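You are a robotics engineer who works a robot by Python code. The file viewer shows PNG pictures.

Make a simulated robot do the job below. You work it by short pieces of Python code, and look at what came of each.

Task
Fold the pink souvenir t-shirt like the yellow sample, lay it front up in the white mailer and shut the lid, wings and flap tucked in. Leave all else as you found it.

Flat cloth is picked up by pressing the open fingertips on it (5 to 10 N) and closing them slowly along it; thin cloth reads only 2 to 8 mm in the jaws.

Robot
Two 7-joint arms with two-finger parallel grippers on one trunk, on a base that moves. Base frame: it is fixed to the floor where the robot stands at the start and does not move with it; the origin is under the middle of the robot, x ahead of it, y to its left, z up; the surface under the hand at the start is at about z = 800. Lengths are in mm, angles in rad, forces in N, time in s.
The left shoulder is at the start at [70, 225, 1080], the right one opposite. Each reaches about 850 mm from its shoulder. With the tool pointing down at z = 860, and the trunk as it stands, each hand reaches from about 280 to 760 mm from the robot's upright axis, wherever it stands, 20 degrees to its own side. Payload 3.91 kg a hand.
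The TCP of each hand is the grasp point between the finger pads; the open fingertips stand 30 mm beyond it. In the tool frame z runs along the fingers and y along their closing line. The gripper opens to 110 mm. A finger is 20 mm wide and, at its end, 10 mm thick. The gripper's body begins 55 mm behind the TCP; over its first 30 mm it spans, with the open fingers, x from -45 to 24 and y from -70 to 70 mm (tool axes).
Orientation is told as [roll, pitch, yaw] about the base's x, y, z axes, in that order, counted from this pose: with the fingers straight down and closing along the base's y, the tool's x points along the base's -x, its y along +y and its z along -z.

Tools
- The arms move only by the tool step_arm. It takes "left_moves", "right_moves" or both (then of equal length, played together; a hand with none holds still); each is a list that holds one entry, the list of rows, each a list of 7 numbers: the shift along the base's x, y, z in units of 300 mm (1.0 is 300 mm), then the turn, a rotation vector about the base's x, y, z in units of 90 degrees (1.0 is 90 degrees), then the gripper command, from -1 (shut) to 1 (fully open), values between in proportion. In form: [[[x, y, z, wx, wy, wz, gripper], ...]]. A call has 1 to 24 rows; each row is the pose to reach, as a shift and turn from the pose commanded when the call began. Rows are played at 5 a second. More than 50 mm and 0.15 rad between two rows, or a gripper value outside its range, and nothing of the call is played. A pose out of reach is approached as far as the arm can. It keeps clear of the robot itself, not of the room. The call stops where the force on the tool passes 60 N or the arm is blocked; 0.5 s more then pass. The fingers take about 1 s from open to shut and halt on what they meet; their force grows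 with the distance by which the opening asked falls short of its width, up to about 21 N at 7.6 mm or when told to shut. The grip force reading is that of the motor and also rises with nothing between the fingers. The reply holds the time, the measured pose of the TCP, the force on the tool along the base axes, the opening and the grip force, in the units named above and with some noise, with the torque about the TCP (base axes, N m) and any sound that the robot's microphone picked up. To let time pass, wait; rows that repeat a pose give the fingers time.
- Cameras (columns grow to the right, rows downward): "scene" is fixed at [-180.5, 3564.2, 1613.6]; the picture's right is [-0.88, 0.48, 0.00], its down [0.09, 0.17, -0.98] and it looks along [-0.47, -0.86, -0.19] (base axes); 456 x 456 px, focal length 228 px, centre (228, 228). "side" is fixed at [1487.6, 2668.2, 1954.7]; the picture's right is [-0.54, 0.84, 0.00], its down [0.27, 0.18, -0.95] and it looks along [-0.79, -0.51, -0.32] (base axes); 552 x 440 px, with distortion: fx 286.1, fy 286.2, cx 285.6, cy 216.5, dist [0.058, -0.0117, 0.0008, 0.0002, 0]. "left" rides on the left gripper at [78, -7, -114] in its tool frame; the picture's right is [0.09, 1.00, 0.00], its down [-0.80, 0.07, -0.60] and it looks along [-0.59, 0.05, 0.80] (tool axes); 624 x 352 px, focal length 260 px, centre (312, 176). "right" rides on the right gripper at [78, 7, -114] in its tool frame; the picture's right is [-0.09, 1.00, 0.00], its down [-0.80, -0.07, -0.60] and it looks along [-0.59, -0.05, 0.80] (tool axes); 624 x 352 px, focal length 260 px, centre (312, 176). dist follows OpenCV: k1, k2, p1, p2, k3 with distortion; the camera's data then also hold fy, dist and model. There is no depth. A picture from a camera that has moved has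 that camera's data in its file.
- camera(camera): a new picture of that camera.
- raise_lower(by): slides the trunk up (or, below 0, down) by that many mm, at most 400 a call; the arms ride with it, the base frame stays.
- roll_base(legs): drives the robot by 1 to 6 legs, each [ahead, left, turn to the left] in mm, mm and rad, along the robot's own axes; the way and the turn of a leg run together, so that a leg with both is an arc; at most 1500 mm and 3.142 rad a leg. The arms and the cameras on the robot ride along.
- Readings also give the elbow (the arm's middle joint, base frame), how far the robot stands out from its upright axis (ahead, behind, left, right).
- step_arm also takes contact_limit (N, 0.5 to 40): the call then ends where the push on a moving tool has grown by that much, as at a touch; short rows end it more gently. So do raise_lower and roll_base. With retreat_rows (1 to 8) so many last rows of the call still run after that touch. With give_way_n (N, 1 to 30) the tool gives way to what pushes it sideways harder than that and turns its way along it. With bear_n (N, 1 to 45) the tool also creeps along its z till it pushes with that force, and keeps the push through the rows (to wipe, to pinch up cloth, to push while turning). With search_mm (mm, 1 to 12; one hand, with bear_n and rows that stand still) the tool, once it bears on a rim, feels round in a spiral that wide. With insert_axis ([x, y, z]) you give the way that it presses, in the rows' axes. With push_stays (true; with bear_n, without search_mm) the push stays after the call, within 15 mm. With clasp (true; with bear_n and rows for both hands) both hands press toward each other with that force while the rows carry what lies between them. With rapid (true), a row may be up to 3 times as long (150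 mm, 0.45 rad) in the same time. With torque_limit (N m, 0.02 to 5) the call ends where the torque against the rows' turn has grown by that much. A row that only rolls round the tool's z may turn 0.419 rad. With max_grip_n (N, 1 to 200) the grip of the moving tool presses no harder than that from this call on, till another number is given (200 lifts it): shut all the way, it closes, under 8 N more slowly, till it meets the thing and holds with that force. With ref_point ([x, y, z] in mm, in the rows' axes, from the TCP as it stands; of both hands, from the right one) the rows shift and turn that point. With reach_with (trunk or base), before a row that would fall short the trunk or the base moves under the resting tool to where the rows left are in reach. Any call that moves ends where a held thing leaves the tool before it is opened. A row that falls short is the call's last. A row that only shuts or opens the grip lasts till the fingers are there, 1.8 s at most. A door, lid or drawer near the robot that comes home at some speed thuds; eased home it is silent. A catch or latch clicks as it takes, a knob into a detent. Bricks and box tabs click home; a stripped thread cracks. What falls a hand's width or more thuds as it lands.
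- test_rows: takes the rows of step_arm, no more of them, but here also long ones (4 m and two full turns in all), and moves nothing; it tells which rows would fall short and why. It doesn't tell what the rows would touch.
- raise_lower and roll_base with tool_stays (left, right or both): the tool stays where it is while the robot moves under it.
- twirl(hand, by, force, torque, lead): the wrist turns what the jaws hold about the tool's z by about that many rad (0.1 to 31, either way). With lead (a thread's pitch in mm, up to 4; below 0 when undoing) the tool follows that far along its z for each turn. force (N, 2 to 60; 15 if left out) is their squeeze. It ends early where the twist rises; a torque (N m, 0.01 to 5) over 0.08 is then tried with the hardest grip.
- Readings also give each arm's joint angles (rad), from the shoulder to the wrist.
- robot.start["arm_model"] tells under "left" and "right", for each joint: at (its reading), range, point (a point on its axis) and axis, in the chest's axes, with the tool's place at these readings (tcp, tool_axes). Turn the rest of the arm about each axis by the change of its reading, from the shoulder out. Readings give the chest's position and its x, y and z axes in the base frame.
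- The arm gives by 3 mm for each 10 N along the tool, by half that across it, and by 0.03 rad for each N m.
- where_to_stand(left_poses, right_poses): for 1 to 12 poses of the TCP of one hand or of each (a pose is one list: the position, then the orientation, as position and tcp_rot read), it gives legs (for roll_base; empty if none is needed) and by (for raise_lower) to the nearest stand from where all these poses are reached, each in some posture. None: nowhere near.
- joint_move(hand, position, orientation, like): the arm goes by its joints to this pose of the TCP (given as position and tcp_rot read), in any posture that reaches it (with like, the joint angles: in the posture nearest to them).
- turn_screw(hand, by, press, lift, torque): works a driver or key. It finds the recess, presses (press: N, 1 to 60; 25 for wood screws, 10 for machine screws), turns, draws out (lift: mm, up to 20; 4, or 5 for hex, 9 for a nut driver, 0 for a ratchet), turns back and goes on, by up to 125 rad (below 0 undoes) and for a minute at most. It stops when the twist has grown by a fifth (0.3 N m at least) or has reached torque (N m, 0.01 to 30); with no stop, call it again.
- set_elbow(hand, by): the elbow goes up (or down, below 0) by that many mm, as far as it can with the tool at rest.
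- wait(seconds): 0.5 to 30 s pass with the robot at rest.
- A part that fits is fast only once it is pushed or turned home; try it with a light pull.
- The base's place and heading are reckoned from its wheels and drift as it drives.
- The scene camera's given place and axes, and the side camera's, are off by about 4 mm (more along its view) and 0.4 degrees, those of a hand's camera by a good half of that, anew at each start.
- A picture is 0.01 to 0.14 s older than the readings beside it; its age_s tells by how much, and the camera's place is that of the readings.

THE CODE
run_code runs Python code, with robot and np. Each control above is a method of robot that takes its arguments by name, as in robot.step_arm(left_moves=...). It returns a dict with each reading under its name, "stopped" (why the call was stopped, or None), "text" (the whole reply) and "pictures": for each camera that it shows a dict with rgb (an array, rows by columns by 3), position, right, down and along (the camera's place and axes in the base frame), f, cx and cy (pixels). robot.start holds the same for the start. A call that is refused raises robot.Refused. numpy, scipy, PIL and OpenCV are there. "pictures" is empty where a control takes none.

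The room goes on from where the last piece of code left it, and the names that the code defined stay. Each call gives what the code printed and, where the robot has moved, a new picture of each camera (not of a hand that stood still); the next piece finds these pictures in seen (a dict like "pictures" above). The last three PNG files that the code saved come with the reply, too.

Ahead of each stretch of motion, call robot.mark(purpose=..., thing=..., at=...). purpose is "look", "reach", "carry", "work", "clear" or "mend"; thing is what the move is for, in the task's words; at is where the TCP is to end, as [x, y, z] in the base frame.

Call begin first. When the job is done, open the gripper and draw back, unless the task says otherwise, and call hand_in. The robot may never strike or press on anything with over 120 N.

Request:
begin()

```text
The code runs in /workdir/runs/start0.
clock: 0.0
left_position: [307.3, 404.6, 985.0]
left_tcp_rot: [-0.002, 0.002, 0.0]
left_contact_force: [0.7, 0.0, -0.5]
left_moment: [0.01, -0.01, 0.01]
left_width: 110.2
left_gripper_force: 0.0
left_joint angles: [0.398, 2.318, -0.183, 2.232, -1.328, 0.71, 2.1]
left_elbow: [9.7, 446.7, 1273.2]
right_position: [371.3, 51.8, 911.1]
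right_tcp_rot: [-0.002, 0.001, 0.0]
right_contact_force: [-0.1, -0.4, 0.3]
right_moment: [0.01, -0.02, 0.0]
right_width: 110.0
right_gripper_force: 0.1
right_joint angles: [1.998, 0.11, -1.663, 1.81, -1.422, 0.4, -3.004]
right_elbow: [342.1, -238.1, 1202.4]
trunk travel left (down, up): [-575.0, 365.0]
robot x, y, heading: [-0.4, 2.6, 0.004]
stands out: [417.0, 265.0, 528.0, 294.0]
chest position: [3.0, 1.6, 1080.2]
chest axes: [[1.0, 0.0, -0.0029], [0.0, 1.0, -0.0019], [0.0029, 0.0019, 1.0]]
at 0 s; pictures: scene, right, left, side
```

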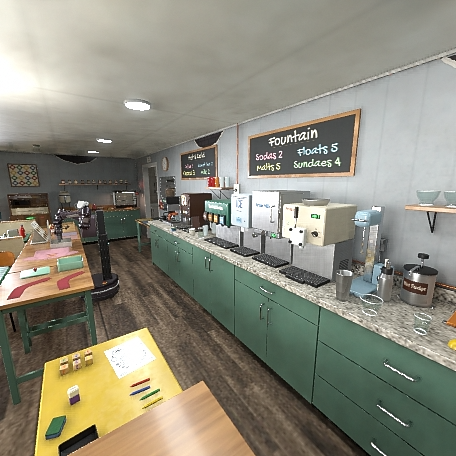

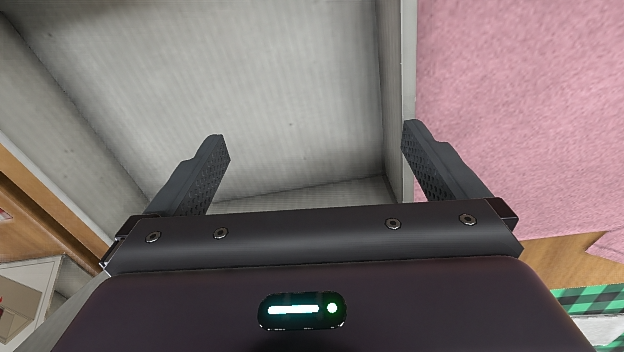

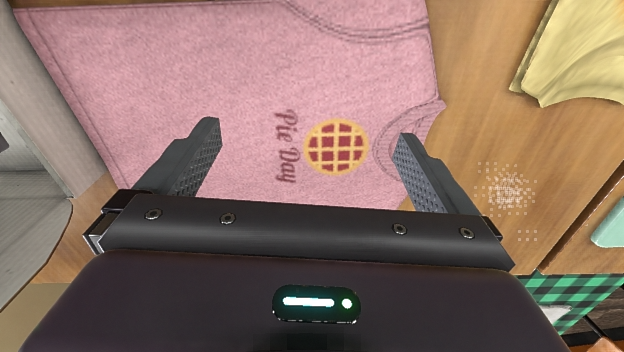

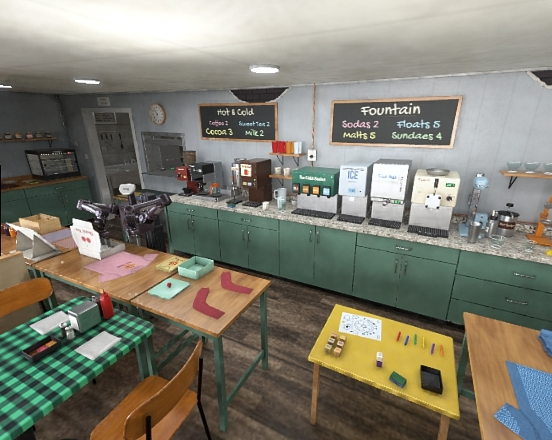

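```python
from PIL import Image
import cv2, json
print(robot.start.keys())
for k,v in robot.start['pictures'].items():
    print(k,{a:(b if a!='rgb' else b.shape) for a,b in v.items()})
print(robot.start['arm_model'])
def crop(p,box,s,name):
    im=Image.fromarray(p['rgb']).crop(box)
    im=im.resize((int(im.width*s),int(im.height*s)),Image.LANCZOS)
    im.save(name)
P=robot.start['pictures']
crop(P['side'],(0,170,280,350),5,'a.png')
crop(P['scene'],(0,190,140,320),7,'b.png')
import os; print(os.listdir('.'))
```

```text
dict_keys(['stopped', 'text', 'clock', 'left_position', 'left_tcp_rot', 'left_contact_force', 'left_moment', 'left_width', 'left_gripper_force', 'left_joint angles', 'left_elbow', 'right_position', 'right_tcp_rot', 'right_contact_force', 'right_moment', 'right_width', 'right_gripper_force', 'right_joint angles', 'right_elbow', 'trunk travel left (down, up)', 'robot x, y, heading', 'stands out', 'chest position', 'chest axes', 'pictures', 'arm_model'])
scene {'position': array([-180.5, 3564.2, 1613.6]), 'right': array([-0.8796,  0.4758,  0.    ]), 'down': array([ 0.0905,  0.1673, -0.9818]), 'along': array([-0.4671, -0.8635, -0.1902]), 'f': 228.4, 'cx': 228.0, 'cy': 228.0, 'age_s': 0.12, 'rgb': (456, 456, 3)}
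right {'position': array([ 294.7,   58.7, 1025.1]), 'right': array([ 8.92e-02,  9.96e-01, -3.00e-04]), 'down': array([ 0.8013, -0.0716,  0.5939]), 'along': array([ 0.5916, -0.0532, -0.8045]), 'f': 260.4, 'cx': 312.0, 'cy': 176.0, 'age_s': 0.12, 'rgb': (352, 624, 3)}
left {'position': array([ 231.8,  398. , 1099.8]), 'right': array([-0.0883,  0.9961, -0.0014]), 'down': array([0.8017, 0.0719, 0.5934]), 'along': array([ 0.5911,  0.0512, -0.805 ]), 'f': 260.4, 'cx': 312.0, 'cy': 176.0, 'age_s': 0.101, 'rgb': (352, 624, 3)}
side {'position': array([1487.6, 2668.2, 1954.7]), 'right': array([-0.5442,  0.839 ,  0.    ]), 'down': array([ 0.2721,  0.1765, -0.9459]), 'along': array([-0.7936, -0.5148, -0.3243]), 'f': 286.1, 'cx': 285.6, 'cy': 216.5, 'fy': 286.2, 'dist': array([ 0.058 , -0.0117,  0.0008,  0.0002,  0.    ]), 'model': 'radial', 'age_s': 0.128, 'rgb': (440, 552, 3)}
{'left': {'at': [0.39846, 2.3178, -0.18239, 2.2328, -1.32802, 0.71017, 2.09928], 'range': [[-1.15192, 2.96706], [-0.40143, 2.56563], [-2.56563, 2.56563], [0.03491, 2.51327], [-1.46608, 1.46608], [-2.00713, 2.00713], [-3.00197, 3.00197]], 'point': [[66.9, 153.0, 0.7], [66.9, 223.0, 0.8], [43.0, 288.9, 57.2], [6.4, 445.2, 194.1], [275.7, 357.5, 156.2], [300.6, 399.9, 99.6], [300.8, 400.0, 44.6]], 'axis': [[0.0, -1.0, -0.0019], [0.9205, -0.0007, 0.3907], [0.2654, -0.7326, -0.6268], [0.1149, 0.6695, -0.7339], [-0.3791, -0.6533, -0.6553], [-0.8637, 0.5041, -0.0029], [-0.0047, -0.0024, 1.0]], 'slides': [False, False, False, False, False, False, False], 'tcp': [301.5, 400.4, -90.4], 'tool_axes': [[-1.0, -0.0002, -0.0047], [-0.0002, 1.0, 0.0024], [0.0047, 0.0024, -1.0]]}, 'right': {'at': [1.9977, 0.11083, -1.66382, 1.80903, -1.42297, 0.39916, -3.00389], 'range': [[-1.15192, 2.96706], [-0.40143, 2.56563], [-2.56563,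 2.56563], [0.03491, 2.51327], [-1.46608, 1.46608], [-2.00713, 2.00713], [-3.00197, 3.00197]], 'point': [[66.9, -157.0, 0.1], [66.9, -227.0, 0.0], [148.2, -237.0, 37.2], [340.7, -240.6, 123.4], [336.6, 43.5, 93.2], [365.8, 47.7, 24.3], [366.1, 47.8, -30.7]], 'axis': [[0.0, -1.0, -0.0019], [0.4167, 0.0017, -0.9091], [0.9035, -0.1113, 0.4139], [-0.4055, 0.0907, 0.9096], [0.9107, 0.1254, 0.3935], [-0.1373, 0.9905, 0.0021], [0.0049, 0.0028, -1.0]], 'slides': [False, False, False, False, False, False, False], 'tcp': [366.7, 48.2, -165.7], 'tool_axes': [[-1.0, 0.0, -0.0049], [0.0, 1.0, 0.0028], [0.0049, 0.0028, -1.0]]}}
['now.json', '.link', '.new', 'a.png', '.mark', '.shown', 'printed.txt', 'pics', 'b.png']
at 0 s; pictures: a.png, b.png
```

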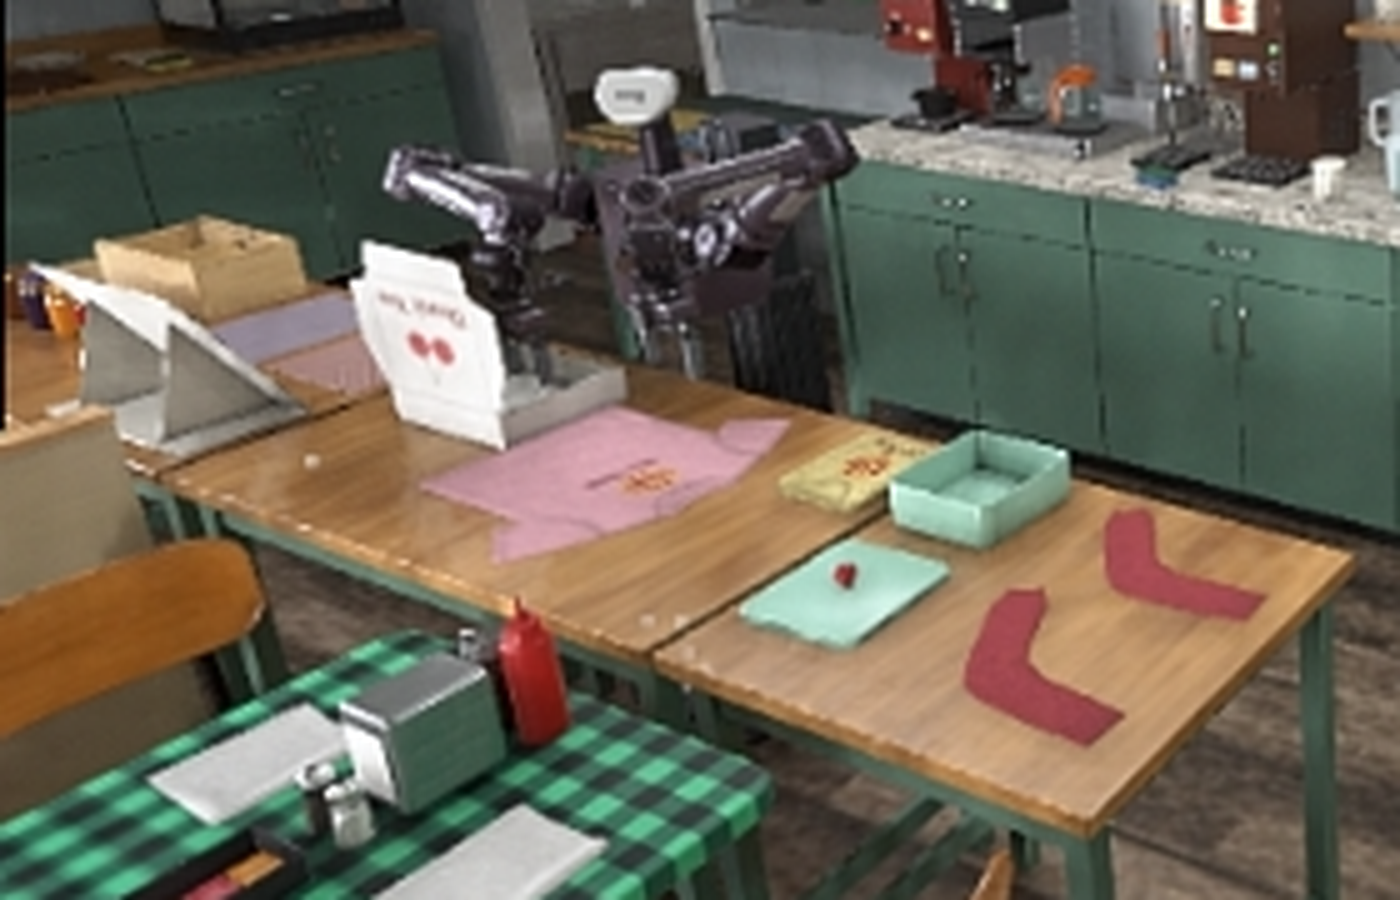

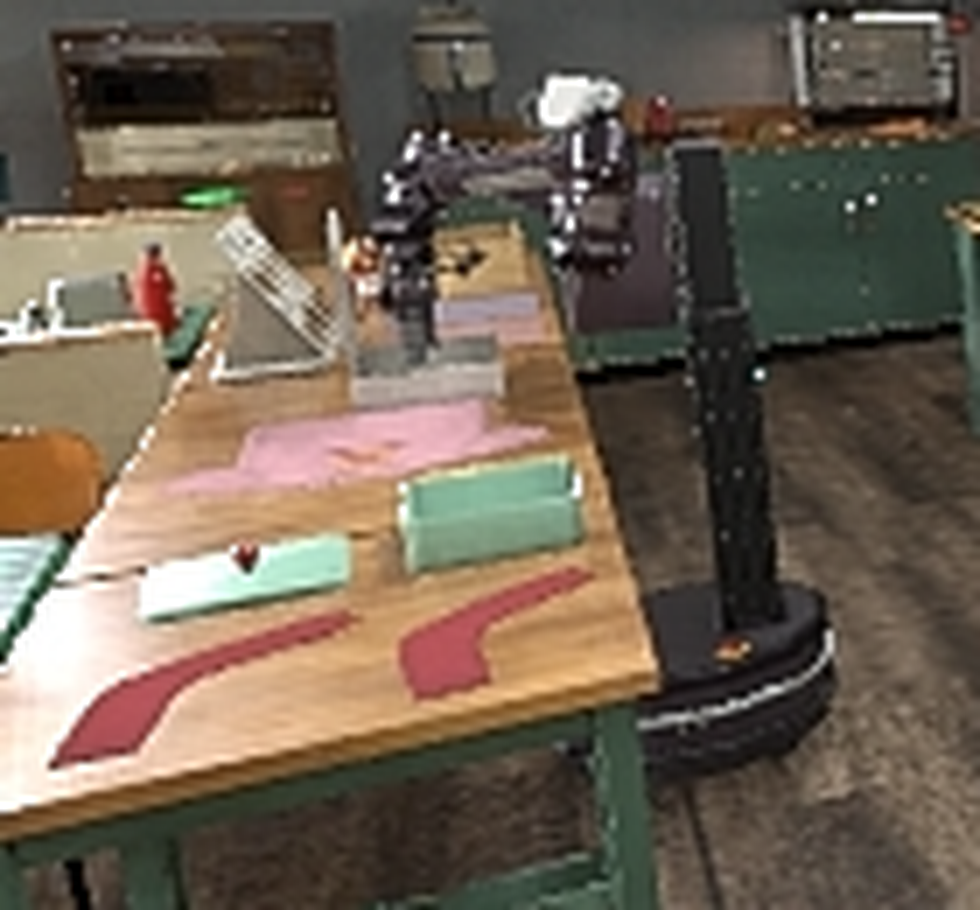

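```python
from scipy.spatial.transform import Rotation as Rot
from PIL import ImageDraw
def proj(p,X):
    X=np.asarray(X,float); d=X-p['position']
    z=d@p['along']; x=(d@p['right'])/z; y=(d@p['down'])/z
    if 'dist' in p:
        k1,k2,p1,p2,k3=p['dist']; r2=x*x+y*y; g=1+k1*r2+k2*r2**2+k3*r2**3
        x,y=x*g+2*p1*x*y+p2*(r2+2*x*x), y*g+p1*(r2+2*y*y)+2*p2*x*y
    u=p['cx']+p['f']*x; v=p['cy']+p.get('fy',p['f'])*y
    return np.stack([u,v],-1),z
def ray(p,u,v):
    x=(u-p['cx'])/p['f']; y=(v-p['cy'])/p.get('fy',p['f'])
    if 'dist' in p:
        K=np.eye(3); x,y=cv2.undistortPoints(np.array([[[x,y]]],float),K,np.array(p['dist']))[0,0]
    d=p['along']+x*p['right']+y*p['down']; return d/np.linalg.norm(d)
def hit(p,u,v,z=800):
    d=ray(p,u,v); return p['position']+d*(z-p['position'][2])/d[2]
def tri(obs):
    A=np.zeros((3,3));b=np.zeros(3)
    for p,u,v in obs:
        d=ray(p,u,v);M=np.eye(3)-np.outer(d,d);A+=M;b+=M@p['position']
    X=np.linalg.solve(A,b)
    return X,[np.round(proj(p,X)[0]-[u,v],1) for p,u,v in obs]
def ortho(p,xr,yr,z=800,s=1.5,name=None,grid=50):
    # picture: up = +x, left = +y
    xs=np.arange(xr[1],xr[0],-1/s); ys=np.arange(yr[1],yr[0],-1/s)
    Y,X=np.meshgrid(ys,xs)
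    uv,zz=proj(p,np.stack([X,Y,np.full_like(X,z)],-1))
    uv[zz<=0]=-100
    im=cv2.remap(np.ascontiguousarray(p['rgb']),(uv[...,0]-0.5).astype('f4'),(uv[...,1]-0.5).astype('f4'),cv2.INTER_CUBIC)
    I=Image.fromarray(im)
    if grid:
        D=ImageDraw.Draw(I,'RGBA')
        for x in range(int(np.ceil(xr[0]/grid))*grid,int(xr[1]),grid):
            r=(xr[1]-x)*s; D.line([(0,r),(I.width,r)],fill=(0,0,255,70)); D.text((2,r),str(x),fill=(255,255,255,255))
        for y in range(int(np.ceil(yr[0]/grid))*grid,int(yr[1]),grid):
            c=(yr[1]-y)*s; D.line([(c,0),(c,I.height)],fill=(0,0,255,70)); D.text((c+2,2),str(y),fill=(255,255,255,255))
    if name: I.save(name)
    return I
def avgpic(cam,n=8):
    ps=[robot.camera(camera=cam)['pictures'][cam] for i in range(n)]
    p=dict(ps[0]); p['rgb']=np.mean([q['rgb'].astype(float) for q in ps],0).round().astype('uint8'); return p
S0=avgpic('side'); C0=avgpic('scene'); L0=avgpic('left',3); R0=avgpic('right',3)
ortho(S0,(100,900),(-300,1000),s=1.1,name='a.png')
ortho(L0,(100,900),(-300,1000),s=1.1,name='b.png')
ortho(C0,(100,900),(-300,1000),s=1.1,name='c.png')
```

```text
at 0 s; pictures: a.png, b.png, c.png
```

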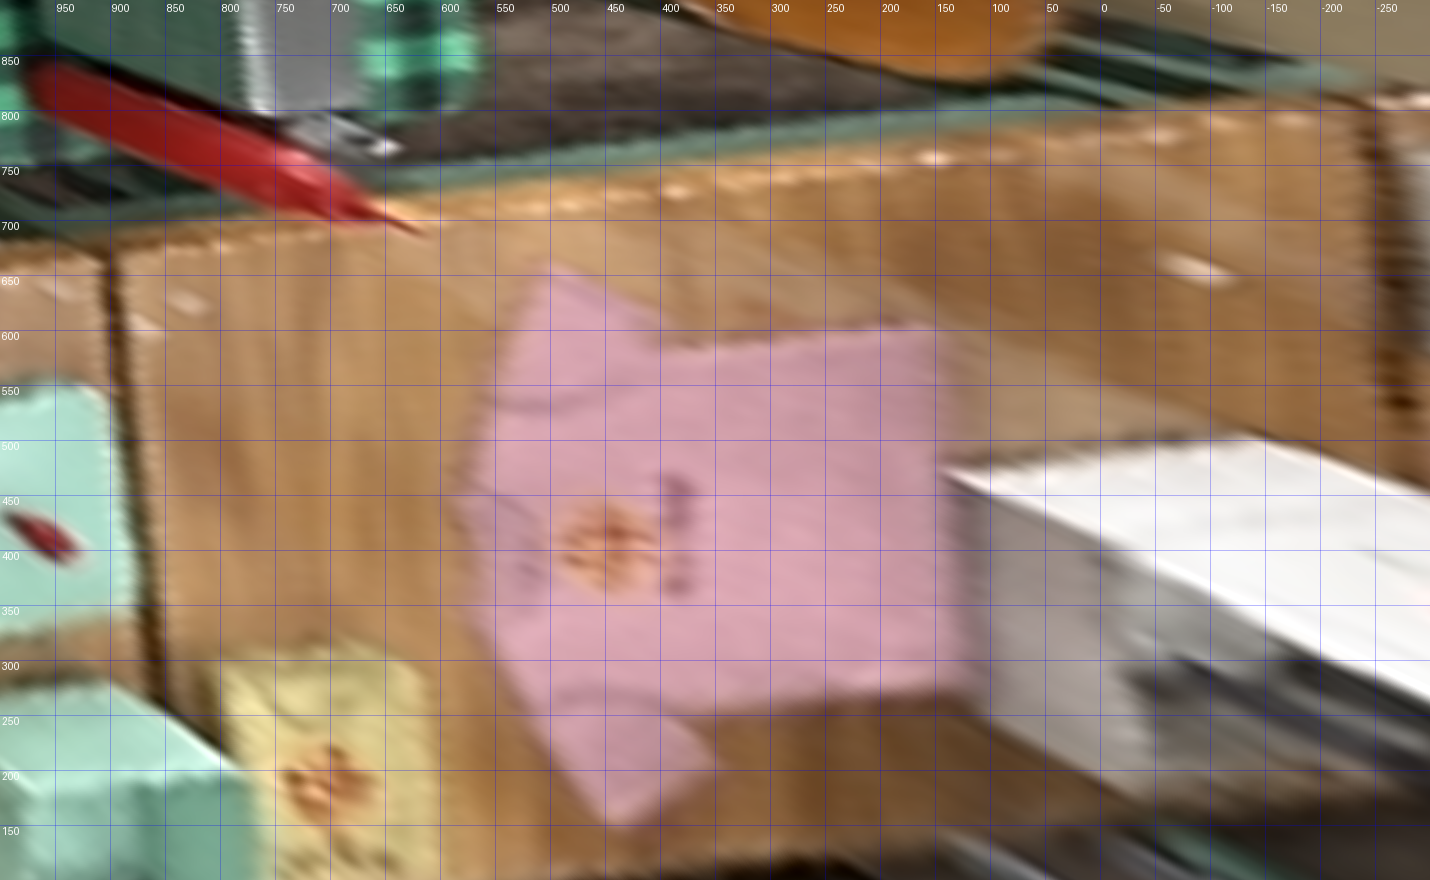

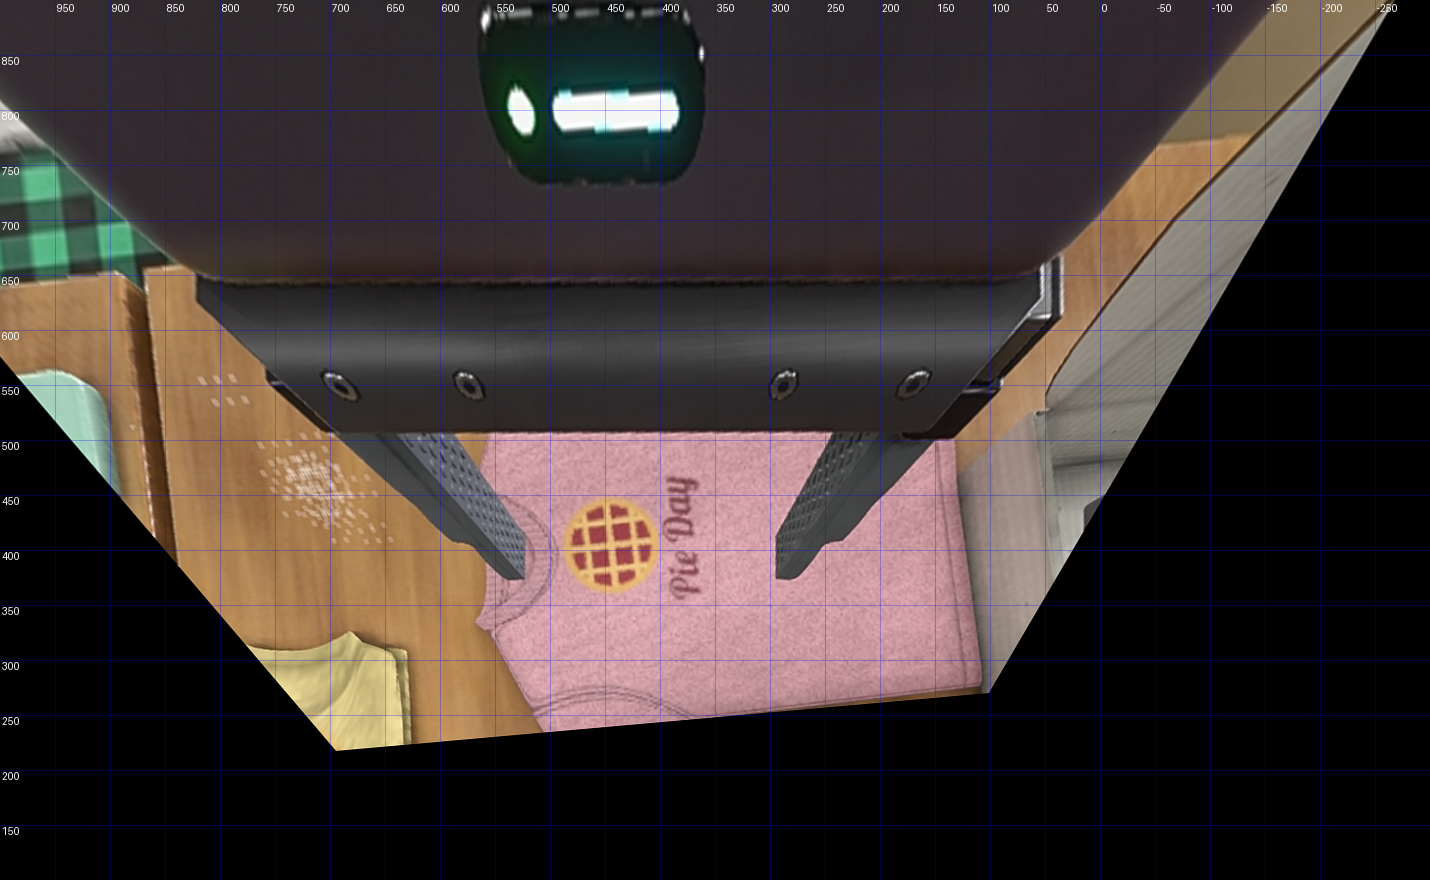

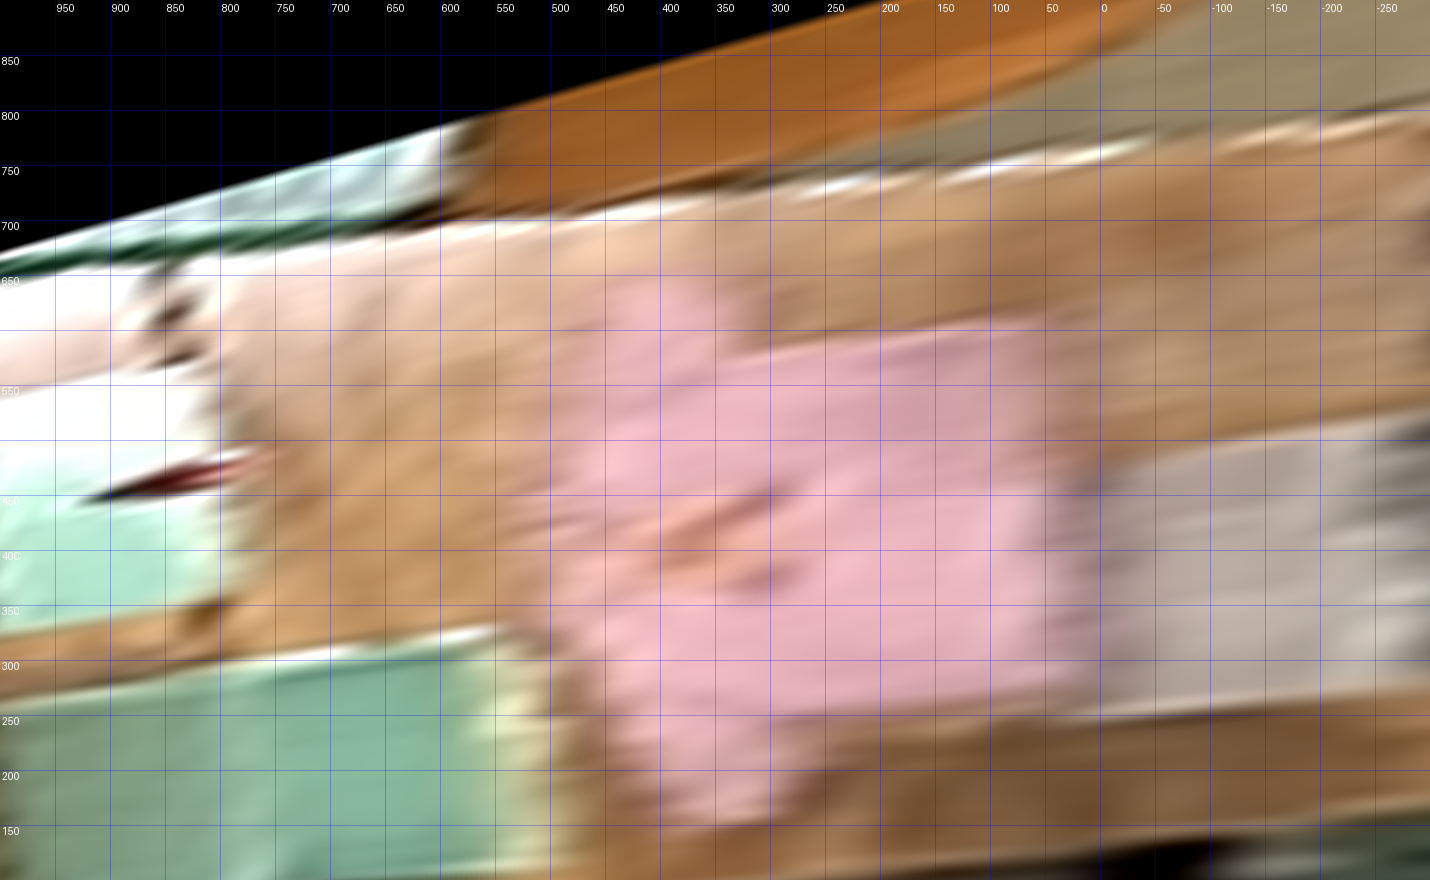

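```python
S0=avgpic('side',16)
crop(S0,(140,245,200,285),20,'a.png')
crop(S0,(60,205,140,275),15,'b.png')
crop(L0,(440,0,624,160),6,'c.png')
```

```text
at 0 s; pictures: a.png, b.png, c.png
```

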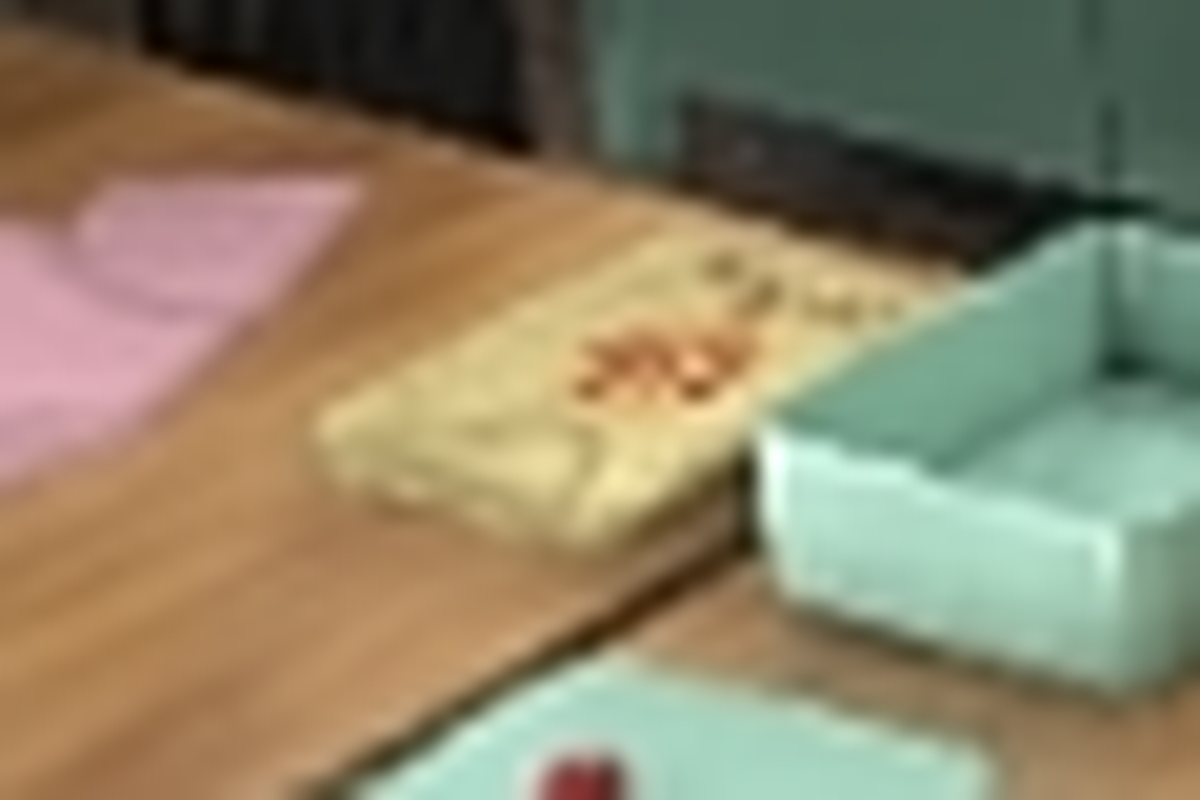

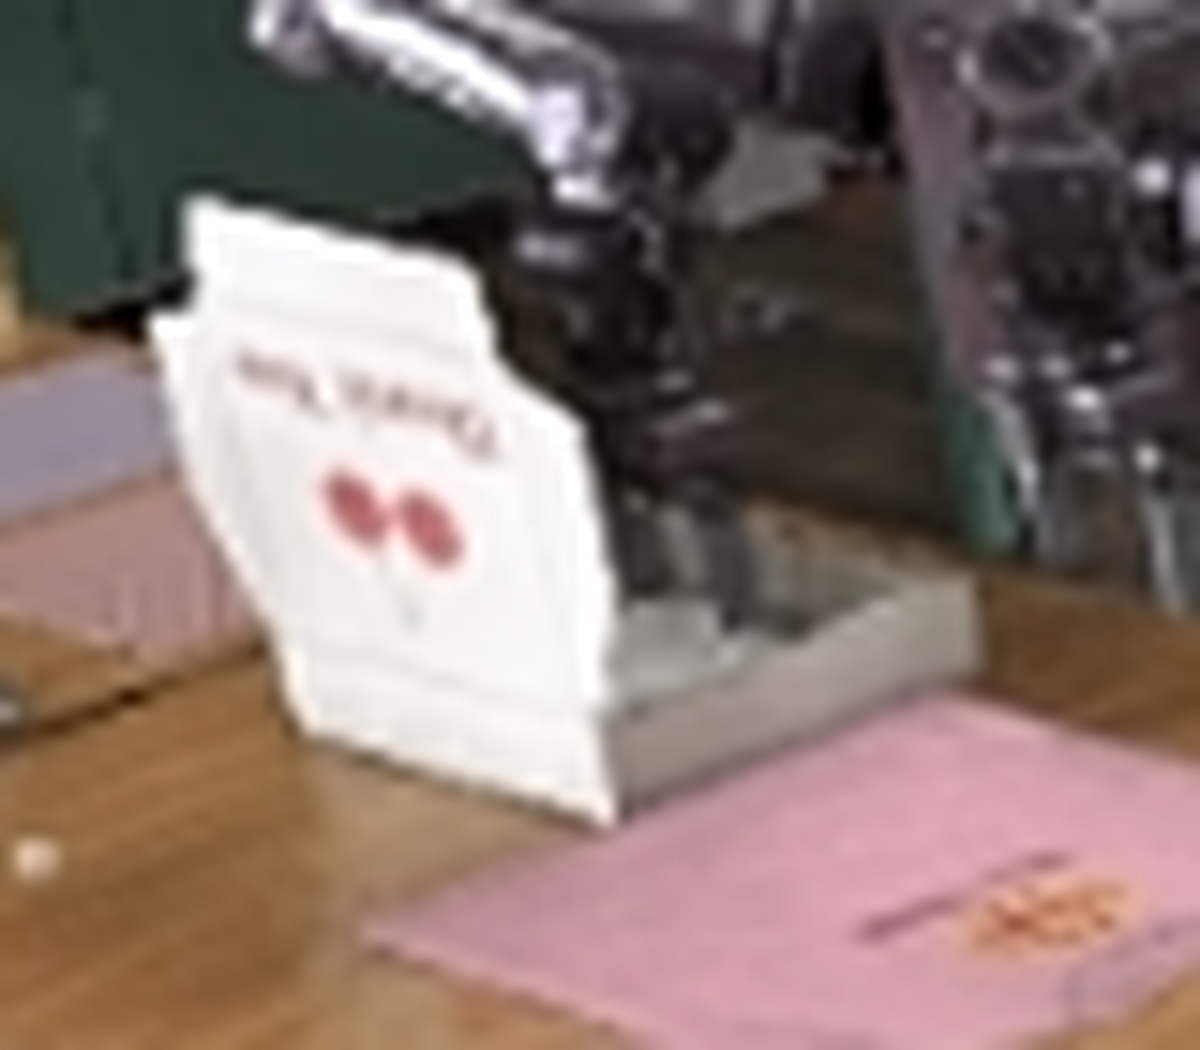

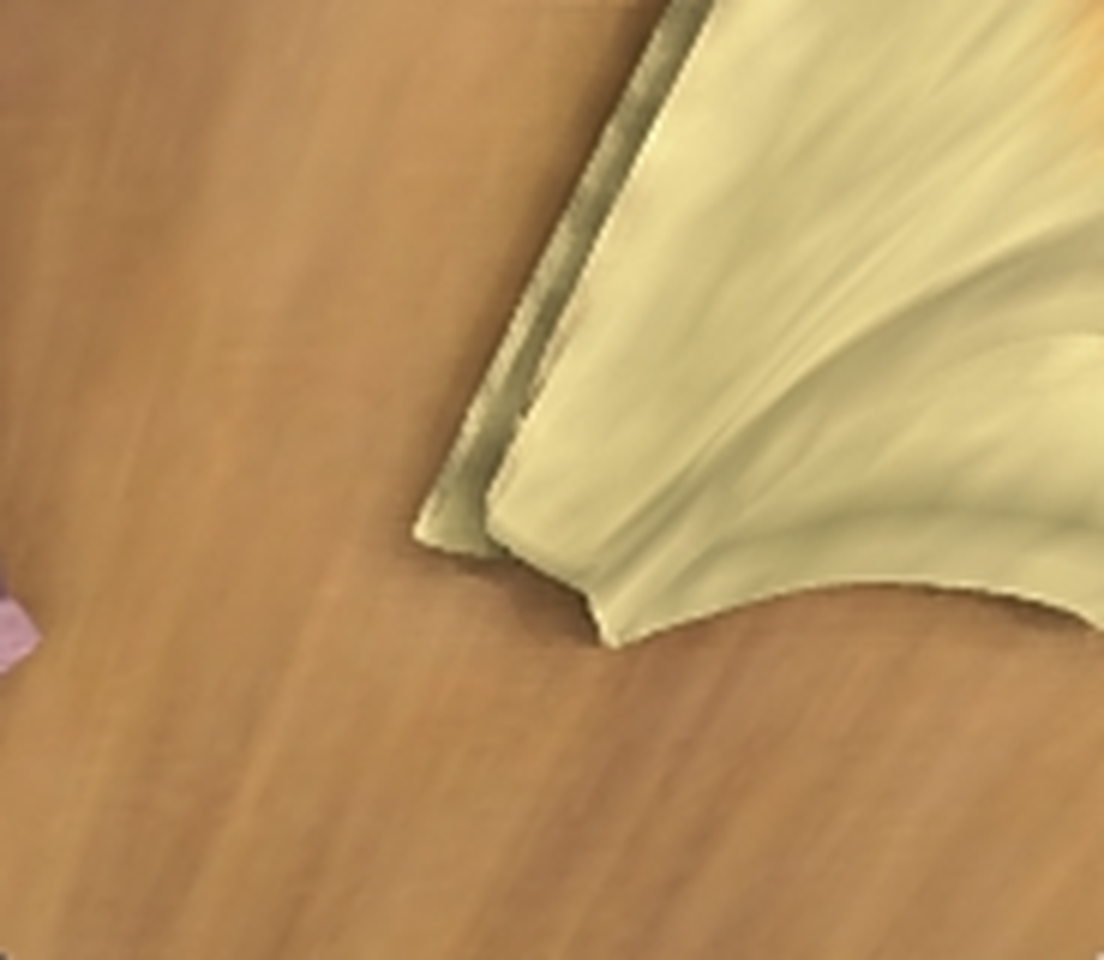

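```python
crop(R0,(0,0,624,352),2.4,'a.png')
crop(L0,(0,0,624,352),2.4,'b.png')
```

```text
at 0 s; pictures: a.png, b.png
```

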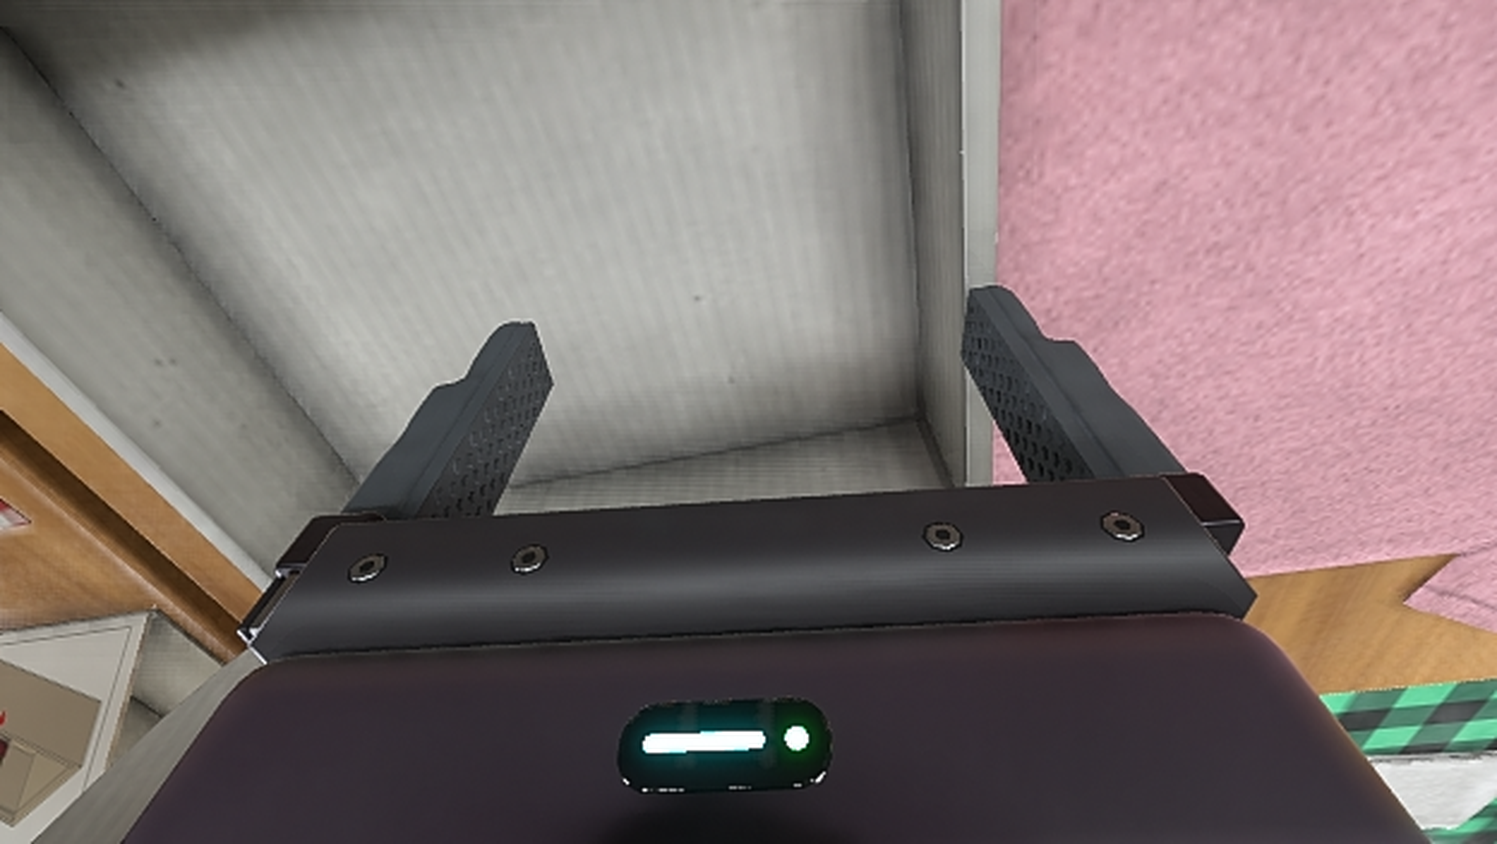

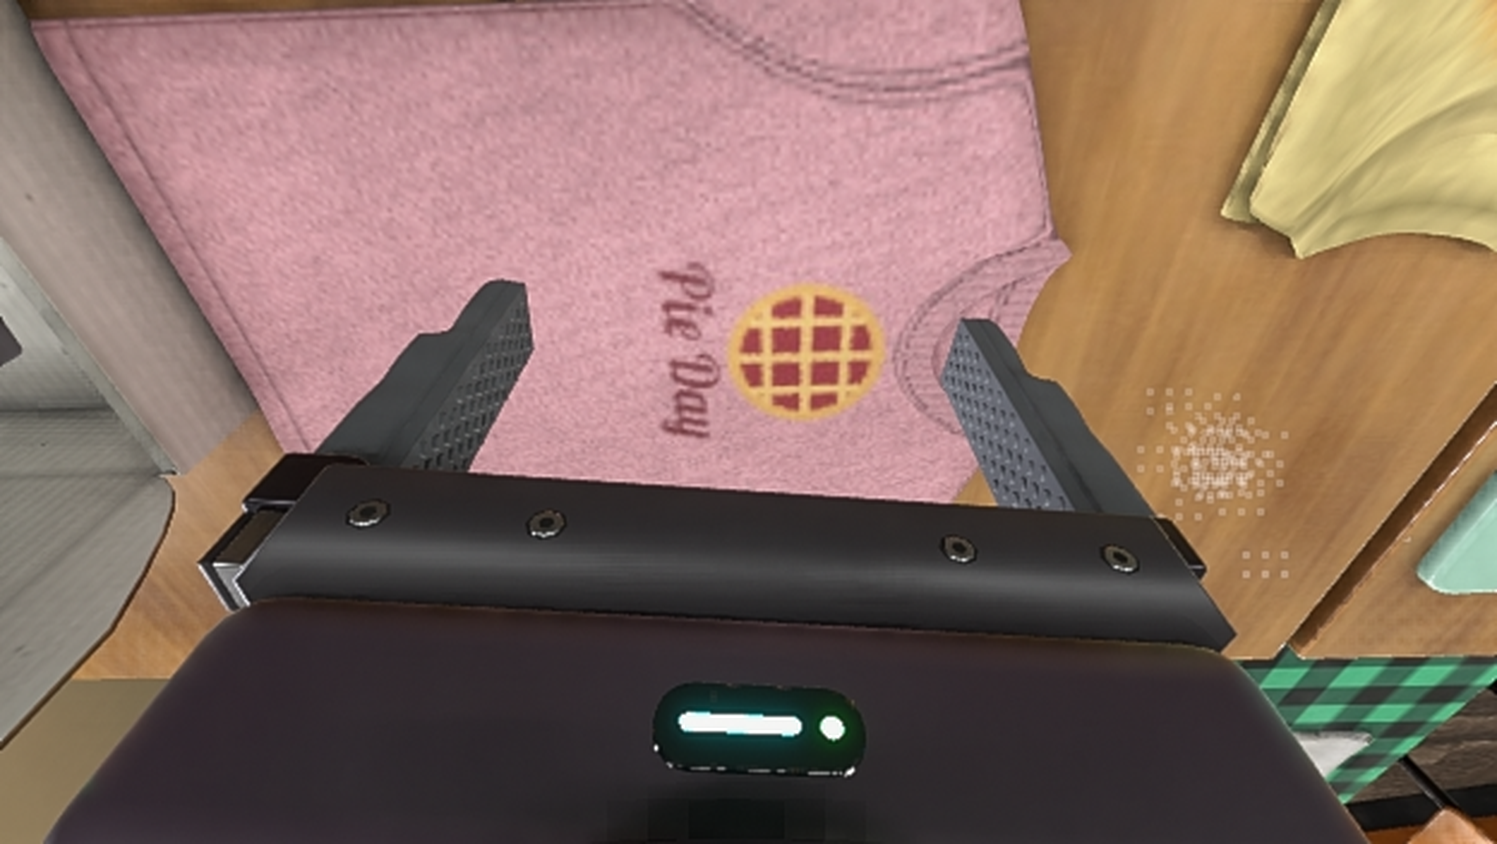

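```python
def sp(x,y): return 60+x/15,205+y/15
for n,q in dict(BL=(612,825),BR=(305,735),FL=(985,670)).items(): print(n,hit(S0,*sp(*q)).round())
print('R0 floor corner',hit(R0,917/2.4,417/2.4,803).round())
for q in [(600,470),(500,487),(897,0),(0,25),(355,480)]: print(q,hit(R0,q[0]/2.4,q[1]/2.4,803).round())
for z in (850,855,860,865,870):
    print(z,[hit(R0,q[0]/2.4,q[1]/2.4,z).round()[:2] for q in [(962,0),(1001,0),(965,480),(993,480),(0,315),(0,343),(270,570)]], hit(L0,175/2.4,473/2.4,z).round(), hit(S0,*sp(605,712),z).round(),hit(S0,*sp(975,575),z).round())
print('L0',[hit(L0,q[0]/2.4,q[1]/2.4,800).round() for q in [(30,30),(255,408)]])
def sq(x,y): return 140+x/20,245+y/20
for q in [(315,430),(590,520),(670,230),(950,270),(665,365)]:
    print(q,hit(S0,*sq(*q),815).round(),hit(S0,*sq(*q),825).round())
for q in [(1222,212),(1252,200),(1300,257),(1340,0),(1330,0)]:
    print(q,hit(L0,q[0]/2.4,q[1]/2.4,808).round(),hit(L0,q[0]/2.4,q[1]/2.4,820).round())
ortho(S0,(0,700),(300,1000),z=818,s=1.6,name='a.png')
ortho(R0,(200,800),(-300,500),z=803,s=1.6,name='b.png')
```

```text
BL [470. 136. 800.]
BR [ 505. -133.  800.]
FL [248. 112. 800.]
R0 floor corner [462. 118. 803.]
(600, 470) [479. -28. 803.]
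(500, 487) [486. -78. 803.]
(897, 0) [308. 101. 803.]
(0, 25) [ 290. -167.  803.]
(355, 480) [ 475. -145.  803.]
850 [array([306., 107.]), array([307., 116.]), array([457., 125.]), array([458., 136.]), array([ 362., -180.]), array([ 371., -188.]), array([ 483., -161.])] [475. 115. 850.] [445.  97. 850.] [230.  85. 850.]
855 [array([306., 106.]), array([307., 115.]), array([453., 123.]), array([454., 133.]), array([ 360., -173.]), array([ 369., -181.]), array([ 477., -155.])] [471. 120. 855.] [450. 109. 855.] [236.  97. 855.]
860 [array([306., 105.]), array([306., 113.]), array([448., 121.]), array([449., 131.]), array([ 358., -166.]), array([ 367., -174.]), array([ 472., -148.])] [466. 126. 860.] [455. 120. 860.] [241. 108. 860.]
865 [array([305., 103.]), array([306., 111.]), array([443., 119.]), array([444., 129.]), array([ 356., -159.]), array([ 364., -167.]), array([ 466., -142.])] [461. 132. 865.] [460. 132. 865.] [247. 120. 865.]
870 [array([305., 102.]), array([306., 110.]), array([439., 118.]), array([440., 127.]), array([ 354., -153.]), array([ 362., -160.]), array([ 461., -136.])] [456. 137. 870.] [464. 144. 870.] [253. 132. 870.]
L0 [array([280., 107., 800.]), array([467., 128., 800.])]
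(315, 430) [312. 656. 815.] [322. 674. 825.]
(590, 520) [299. 811. 815.] [309. 828. 825.]
(670, 230) [123. 625. 815.] [135. 643. 825.]
(950, 270) [ 84. 757. 815.] [ 96. 774. 825.]
(665, 365) [202. 727. 815.] [214. 744. 825.]
(1222, 212) [306. 625. 808.] [303. 615. 820.]
(1252, 200) [299. 635. 808.] [296. 626. 820.]
(1300, 257) [323. 674. 808.] [319. 663. 820.]
(1340, 0) [224. 626. 808.] [224. 617. 820.]
(1330, 0) [224. 623. 808.] [224. 613. 820.]
at 0 s; pictures: a.png, b.png
```

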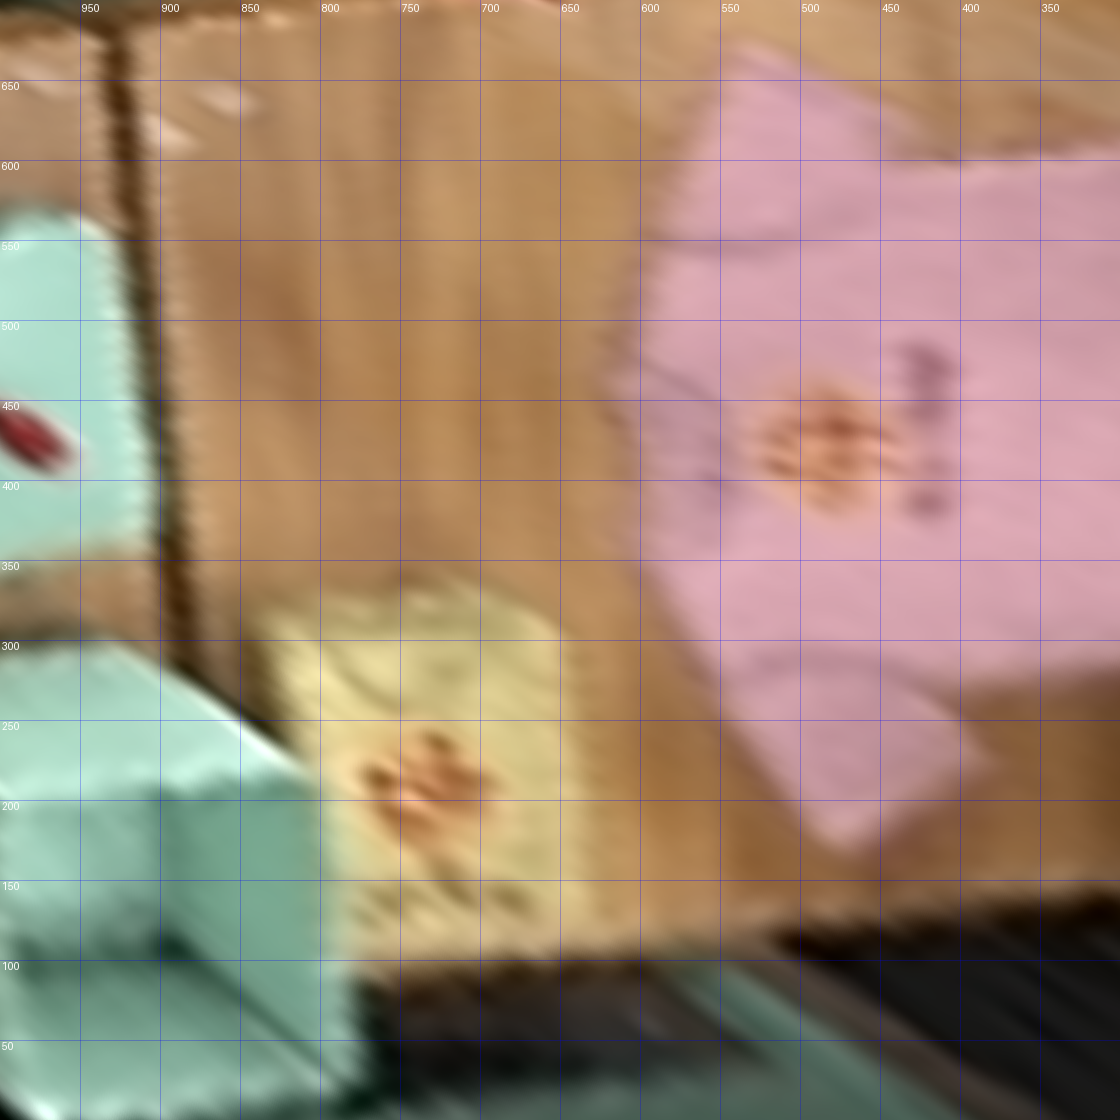

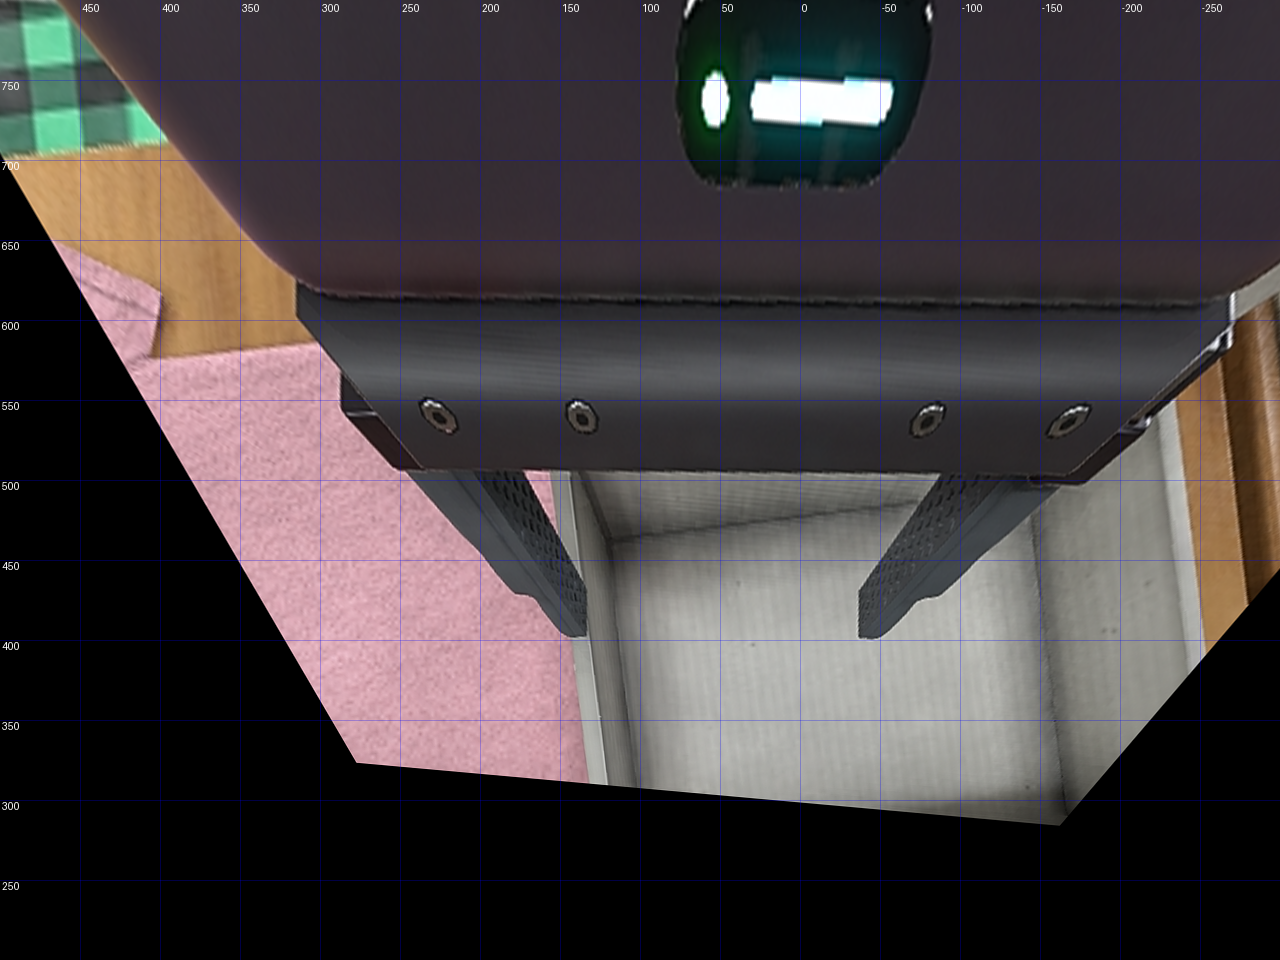

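```python
def hitplane(p,u,v,P0,n):
    d=ray(p,u,v); return p['position']+d*((np.array(P0)-p['position'])@n)/(d@n)
a=np.radians(6.4); bx=np.array([np.cos(a),np.sin(a),0]); by=np.array([-np.sin(a),np.cos(a),0])
for n,q in dict(lidTL=(495,360),flapTL=(470,265),wingL=(580,420),wingLb=(605,690)).items():
    print(n,'on left side plane',hitplane(S0,*sp(*q),[466,122,800],by).round(),'on back plane',hitplane(S0,*sp(*q),[466,122,800],bx).round())
for n,q in dict(lidTR=(200,305),flapTR=(190,200),wingR=(150,320)).items():
    print(n,'on right side plane',hitplane(S0,*sp(*q),[495,-142,800],by).round(),'on back plane',hitplane(S0,*sp(*q),[466,122,800],bx).round())
print(hitplane(C0,47.4,220,[466,0,800],by).round(),hitplane(C0,50.3,247,[466,130,800],by).round())
AM=robot.start['arm_model']
def fk(side,q,full=False):
    m=AM[side]; R=np.eye(3); t=np.zeros(3); pts=[];axs=[]
    for i in range(7):
        p=np.array(m['point'][i]); ax=np.array(m['axis'][i]); ax=ax/np.linalg.norm(ax)
        pts.append(R@p+t); axs.append(R@ax)
        Ri=Rot.from_rotvec(ax*(q[i]-m['at'][i])).as_matrix()
        t=R@(p-Ri@p)+t; R=R@Ri
    P=R@np.array(m['tcp'])+t; T=R@np.array(m['tool_axes']).T
    return (P,T,np.array(pts),np.array(axs)) if full else (P,T)
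for s in ('left','right'):
    P,T,pts,axs=fk(s,np.zeros(7),True); print(s,P.round(),'\n',T.round(2),'\n',pts.round(),'\n',axs.round(2))
crop(C0,(25,205,95,265),16,'a.png')
```

```text
lidTL on left side plane [ 469.  122. 1079.] on back plane [ 467.  116. 1077.]
flapTL on left side plane [ 471.  123. 1135.] on back plane [ 467.  114. 1132.]
wingL on left side plane [ 434.  118. 1031.] on back plane [ 460.  180. 1053.]
wingLb on left side plane [452. 120. 873.] on back plane [463. 147. 884.]
lidTR on right side plane [ 500. -141. 1067.] on back plane [ 497. -151. 1065.]
flapTR on right side plane [ 492. -142. 1128.] on back plane [ 495. -134. 1131.]
wingR on right side plane [ 525. -139. 1067.] on back plane [ 503. -205. 1046.]
[ 464.   -0. 1168.] [453. 128. 848.]
left [  70.  225. -849.] 
 [[-1. -0.  0.]
 [-0.  1.  0.]
 [-0.  0. -1.]] 
 [[  67.  153.    1.]
 [  67.  223.    1.]
 [  67.  223.  -89.]
 [  88.  224. -299.]
 [  69.  224. -584.]
 [  69.  224. -659.]
 [  69.  224. -714.]] 
 [[ 0. -1. -0.]
 [ 1.  0.  0.]
 [-0. -0.  1.]
 [-0. -1. -0.]
 [ 1. -0.  0.]
 [ 0. -1. -0.]
 [-0. -0.  1.]]
right [  69. -225. -850.] 
 [[-1. -0.  0.]
 [-0.  1.  0.]
 [-0.  0. -1.]] 
 [[  67. -157.    0.]
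 [  67. -227.   -0.]
 [  67. -227.  -90.]
 [  88. -226. -300.]
 [  69. -226. -585.]
 [  69. -226. -660.]
 [  69. -226. -715.]] 
 [[ 0. -1. -0.]
 [-1. -0. -0.]
 [ 0.  0. -1.]
 [ 0. -1. -0.]
 [-1. -0. -0.]
 [ 0. -1. -0.]
 [ 0.  0. -1.]]
at 0 s; pictures: a.png
```

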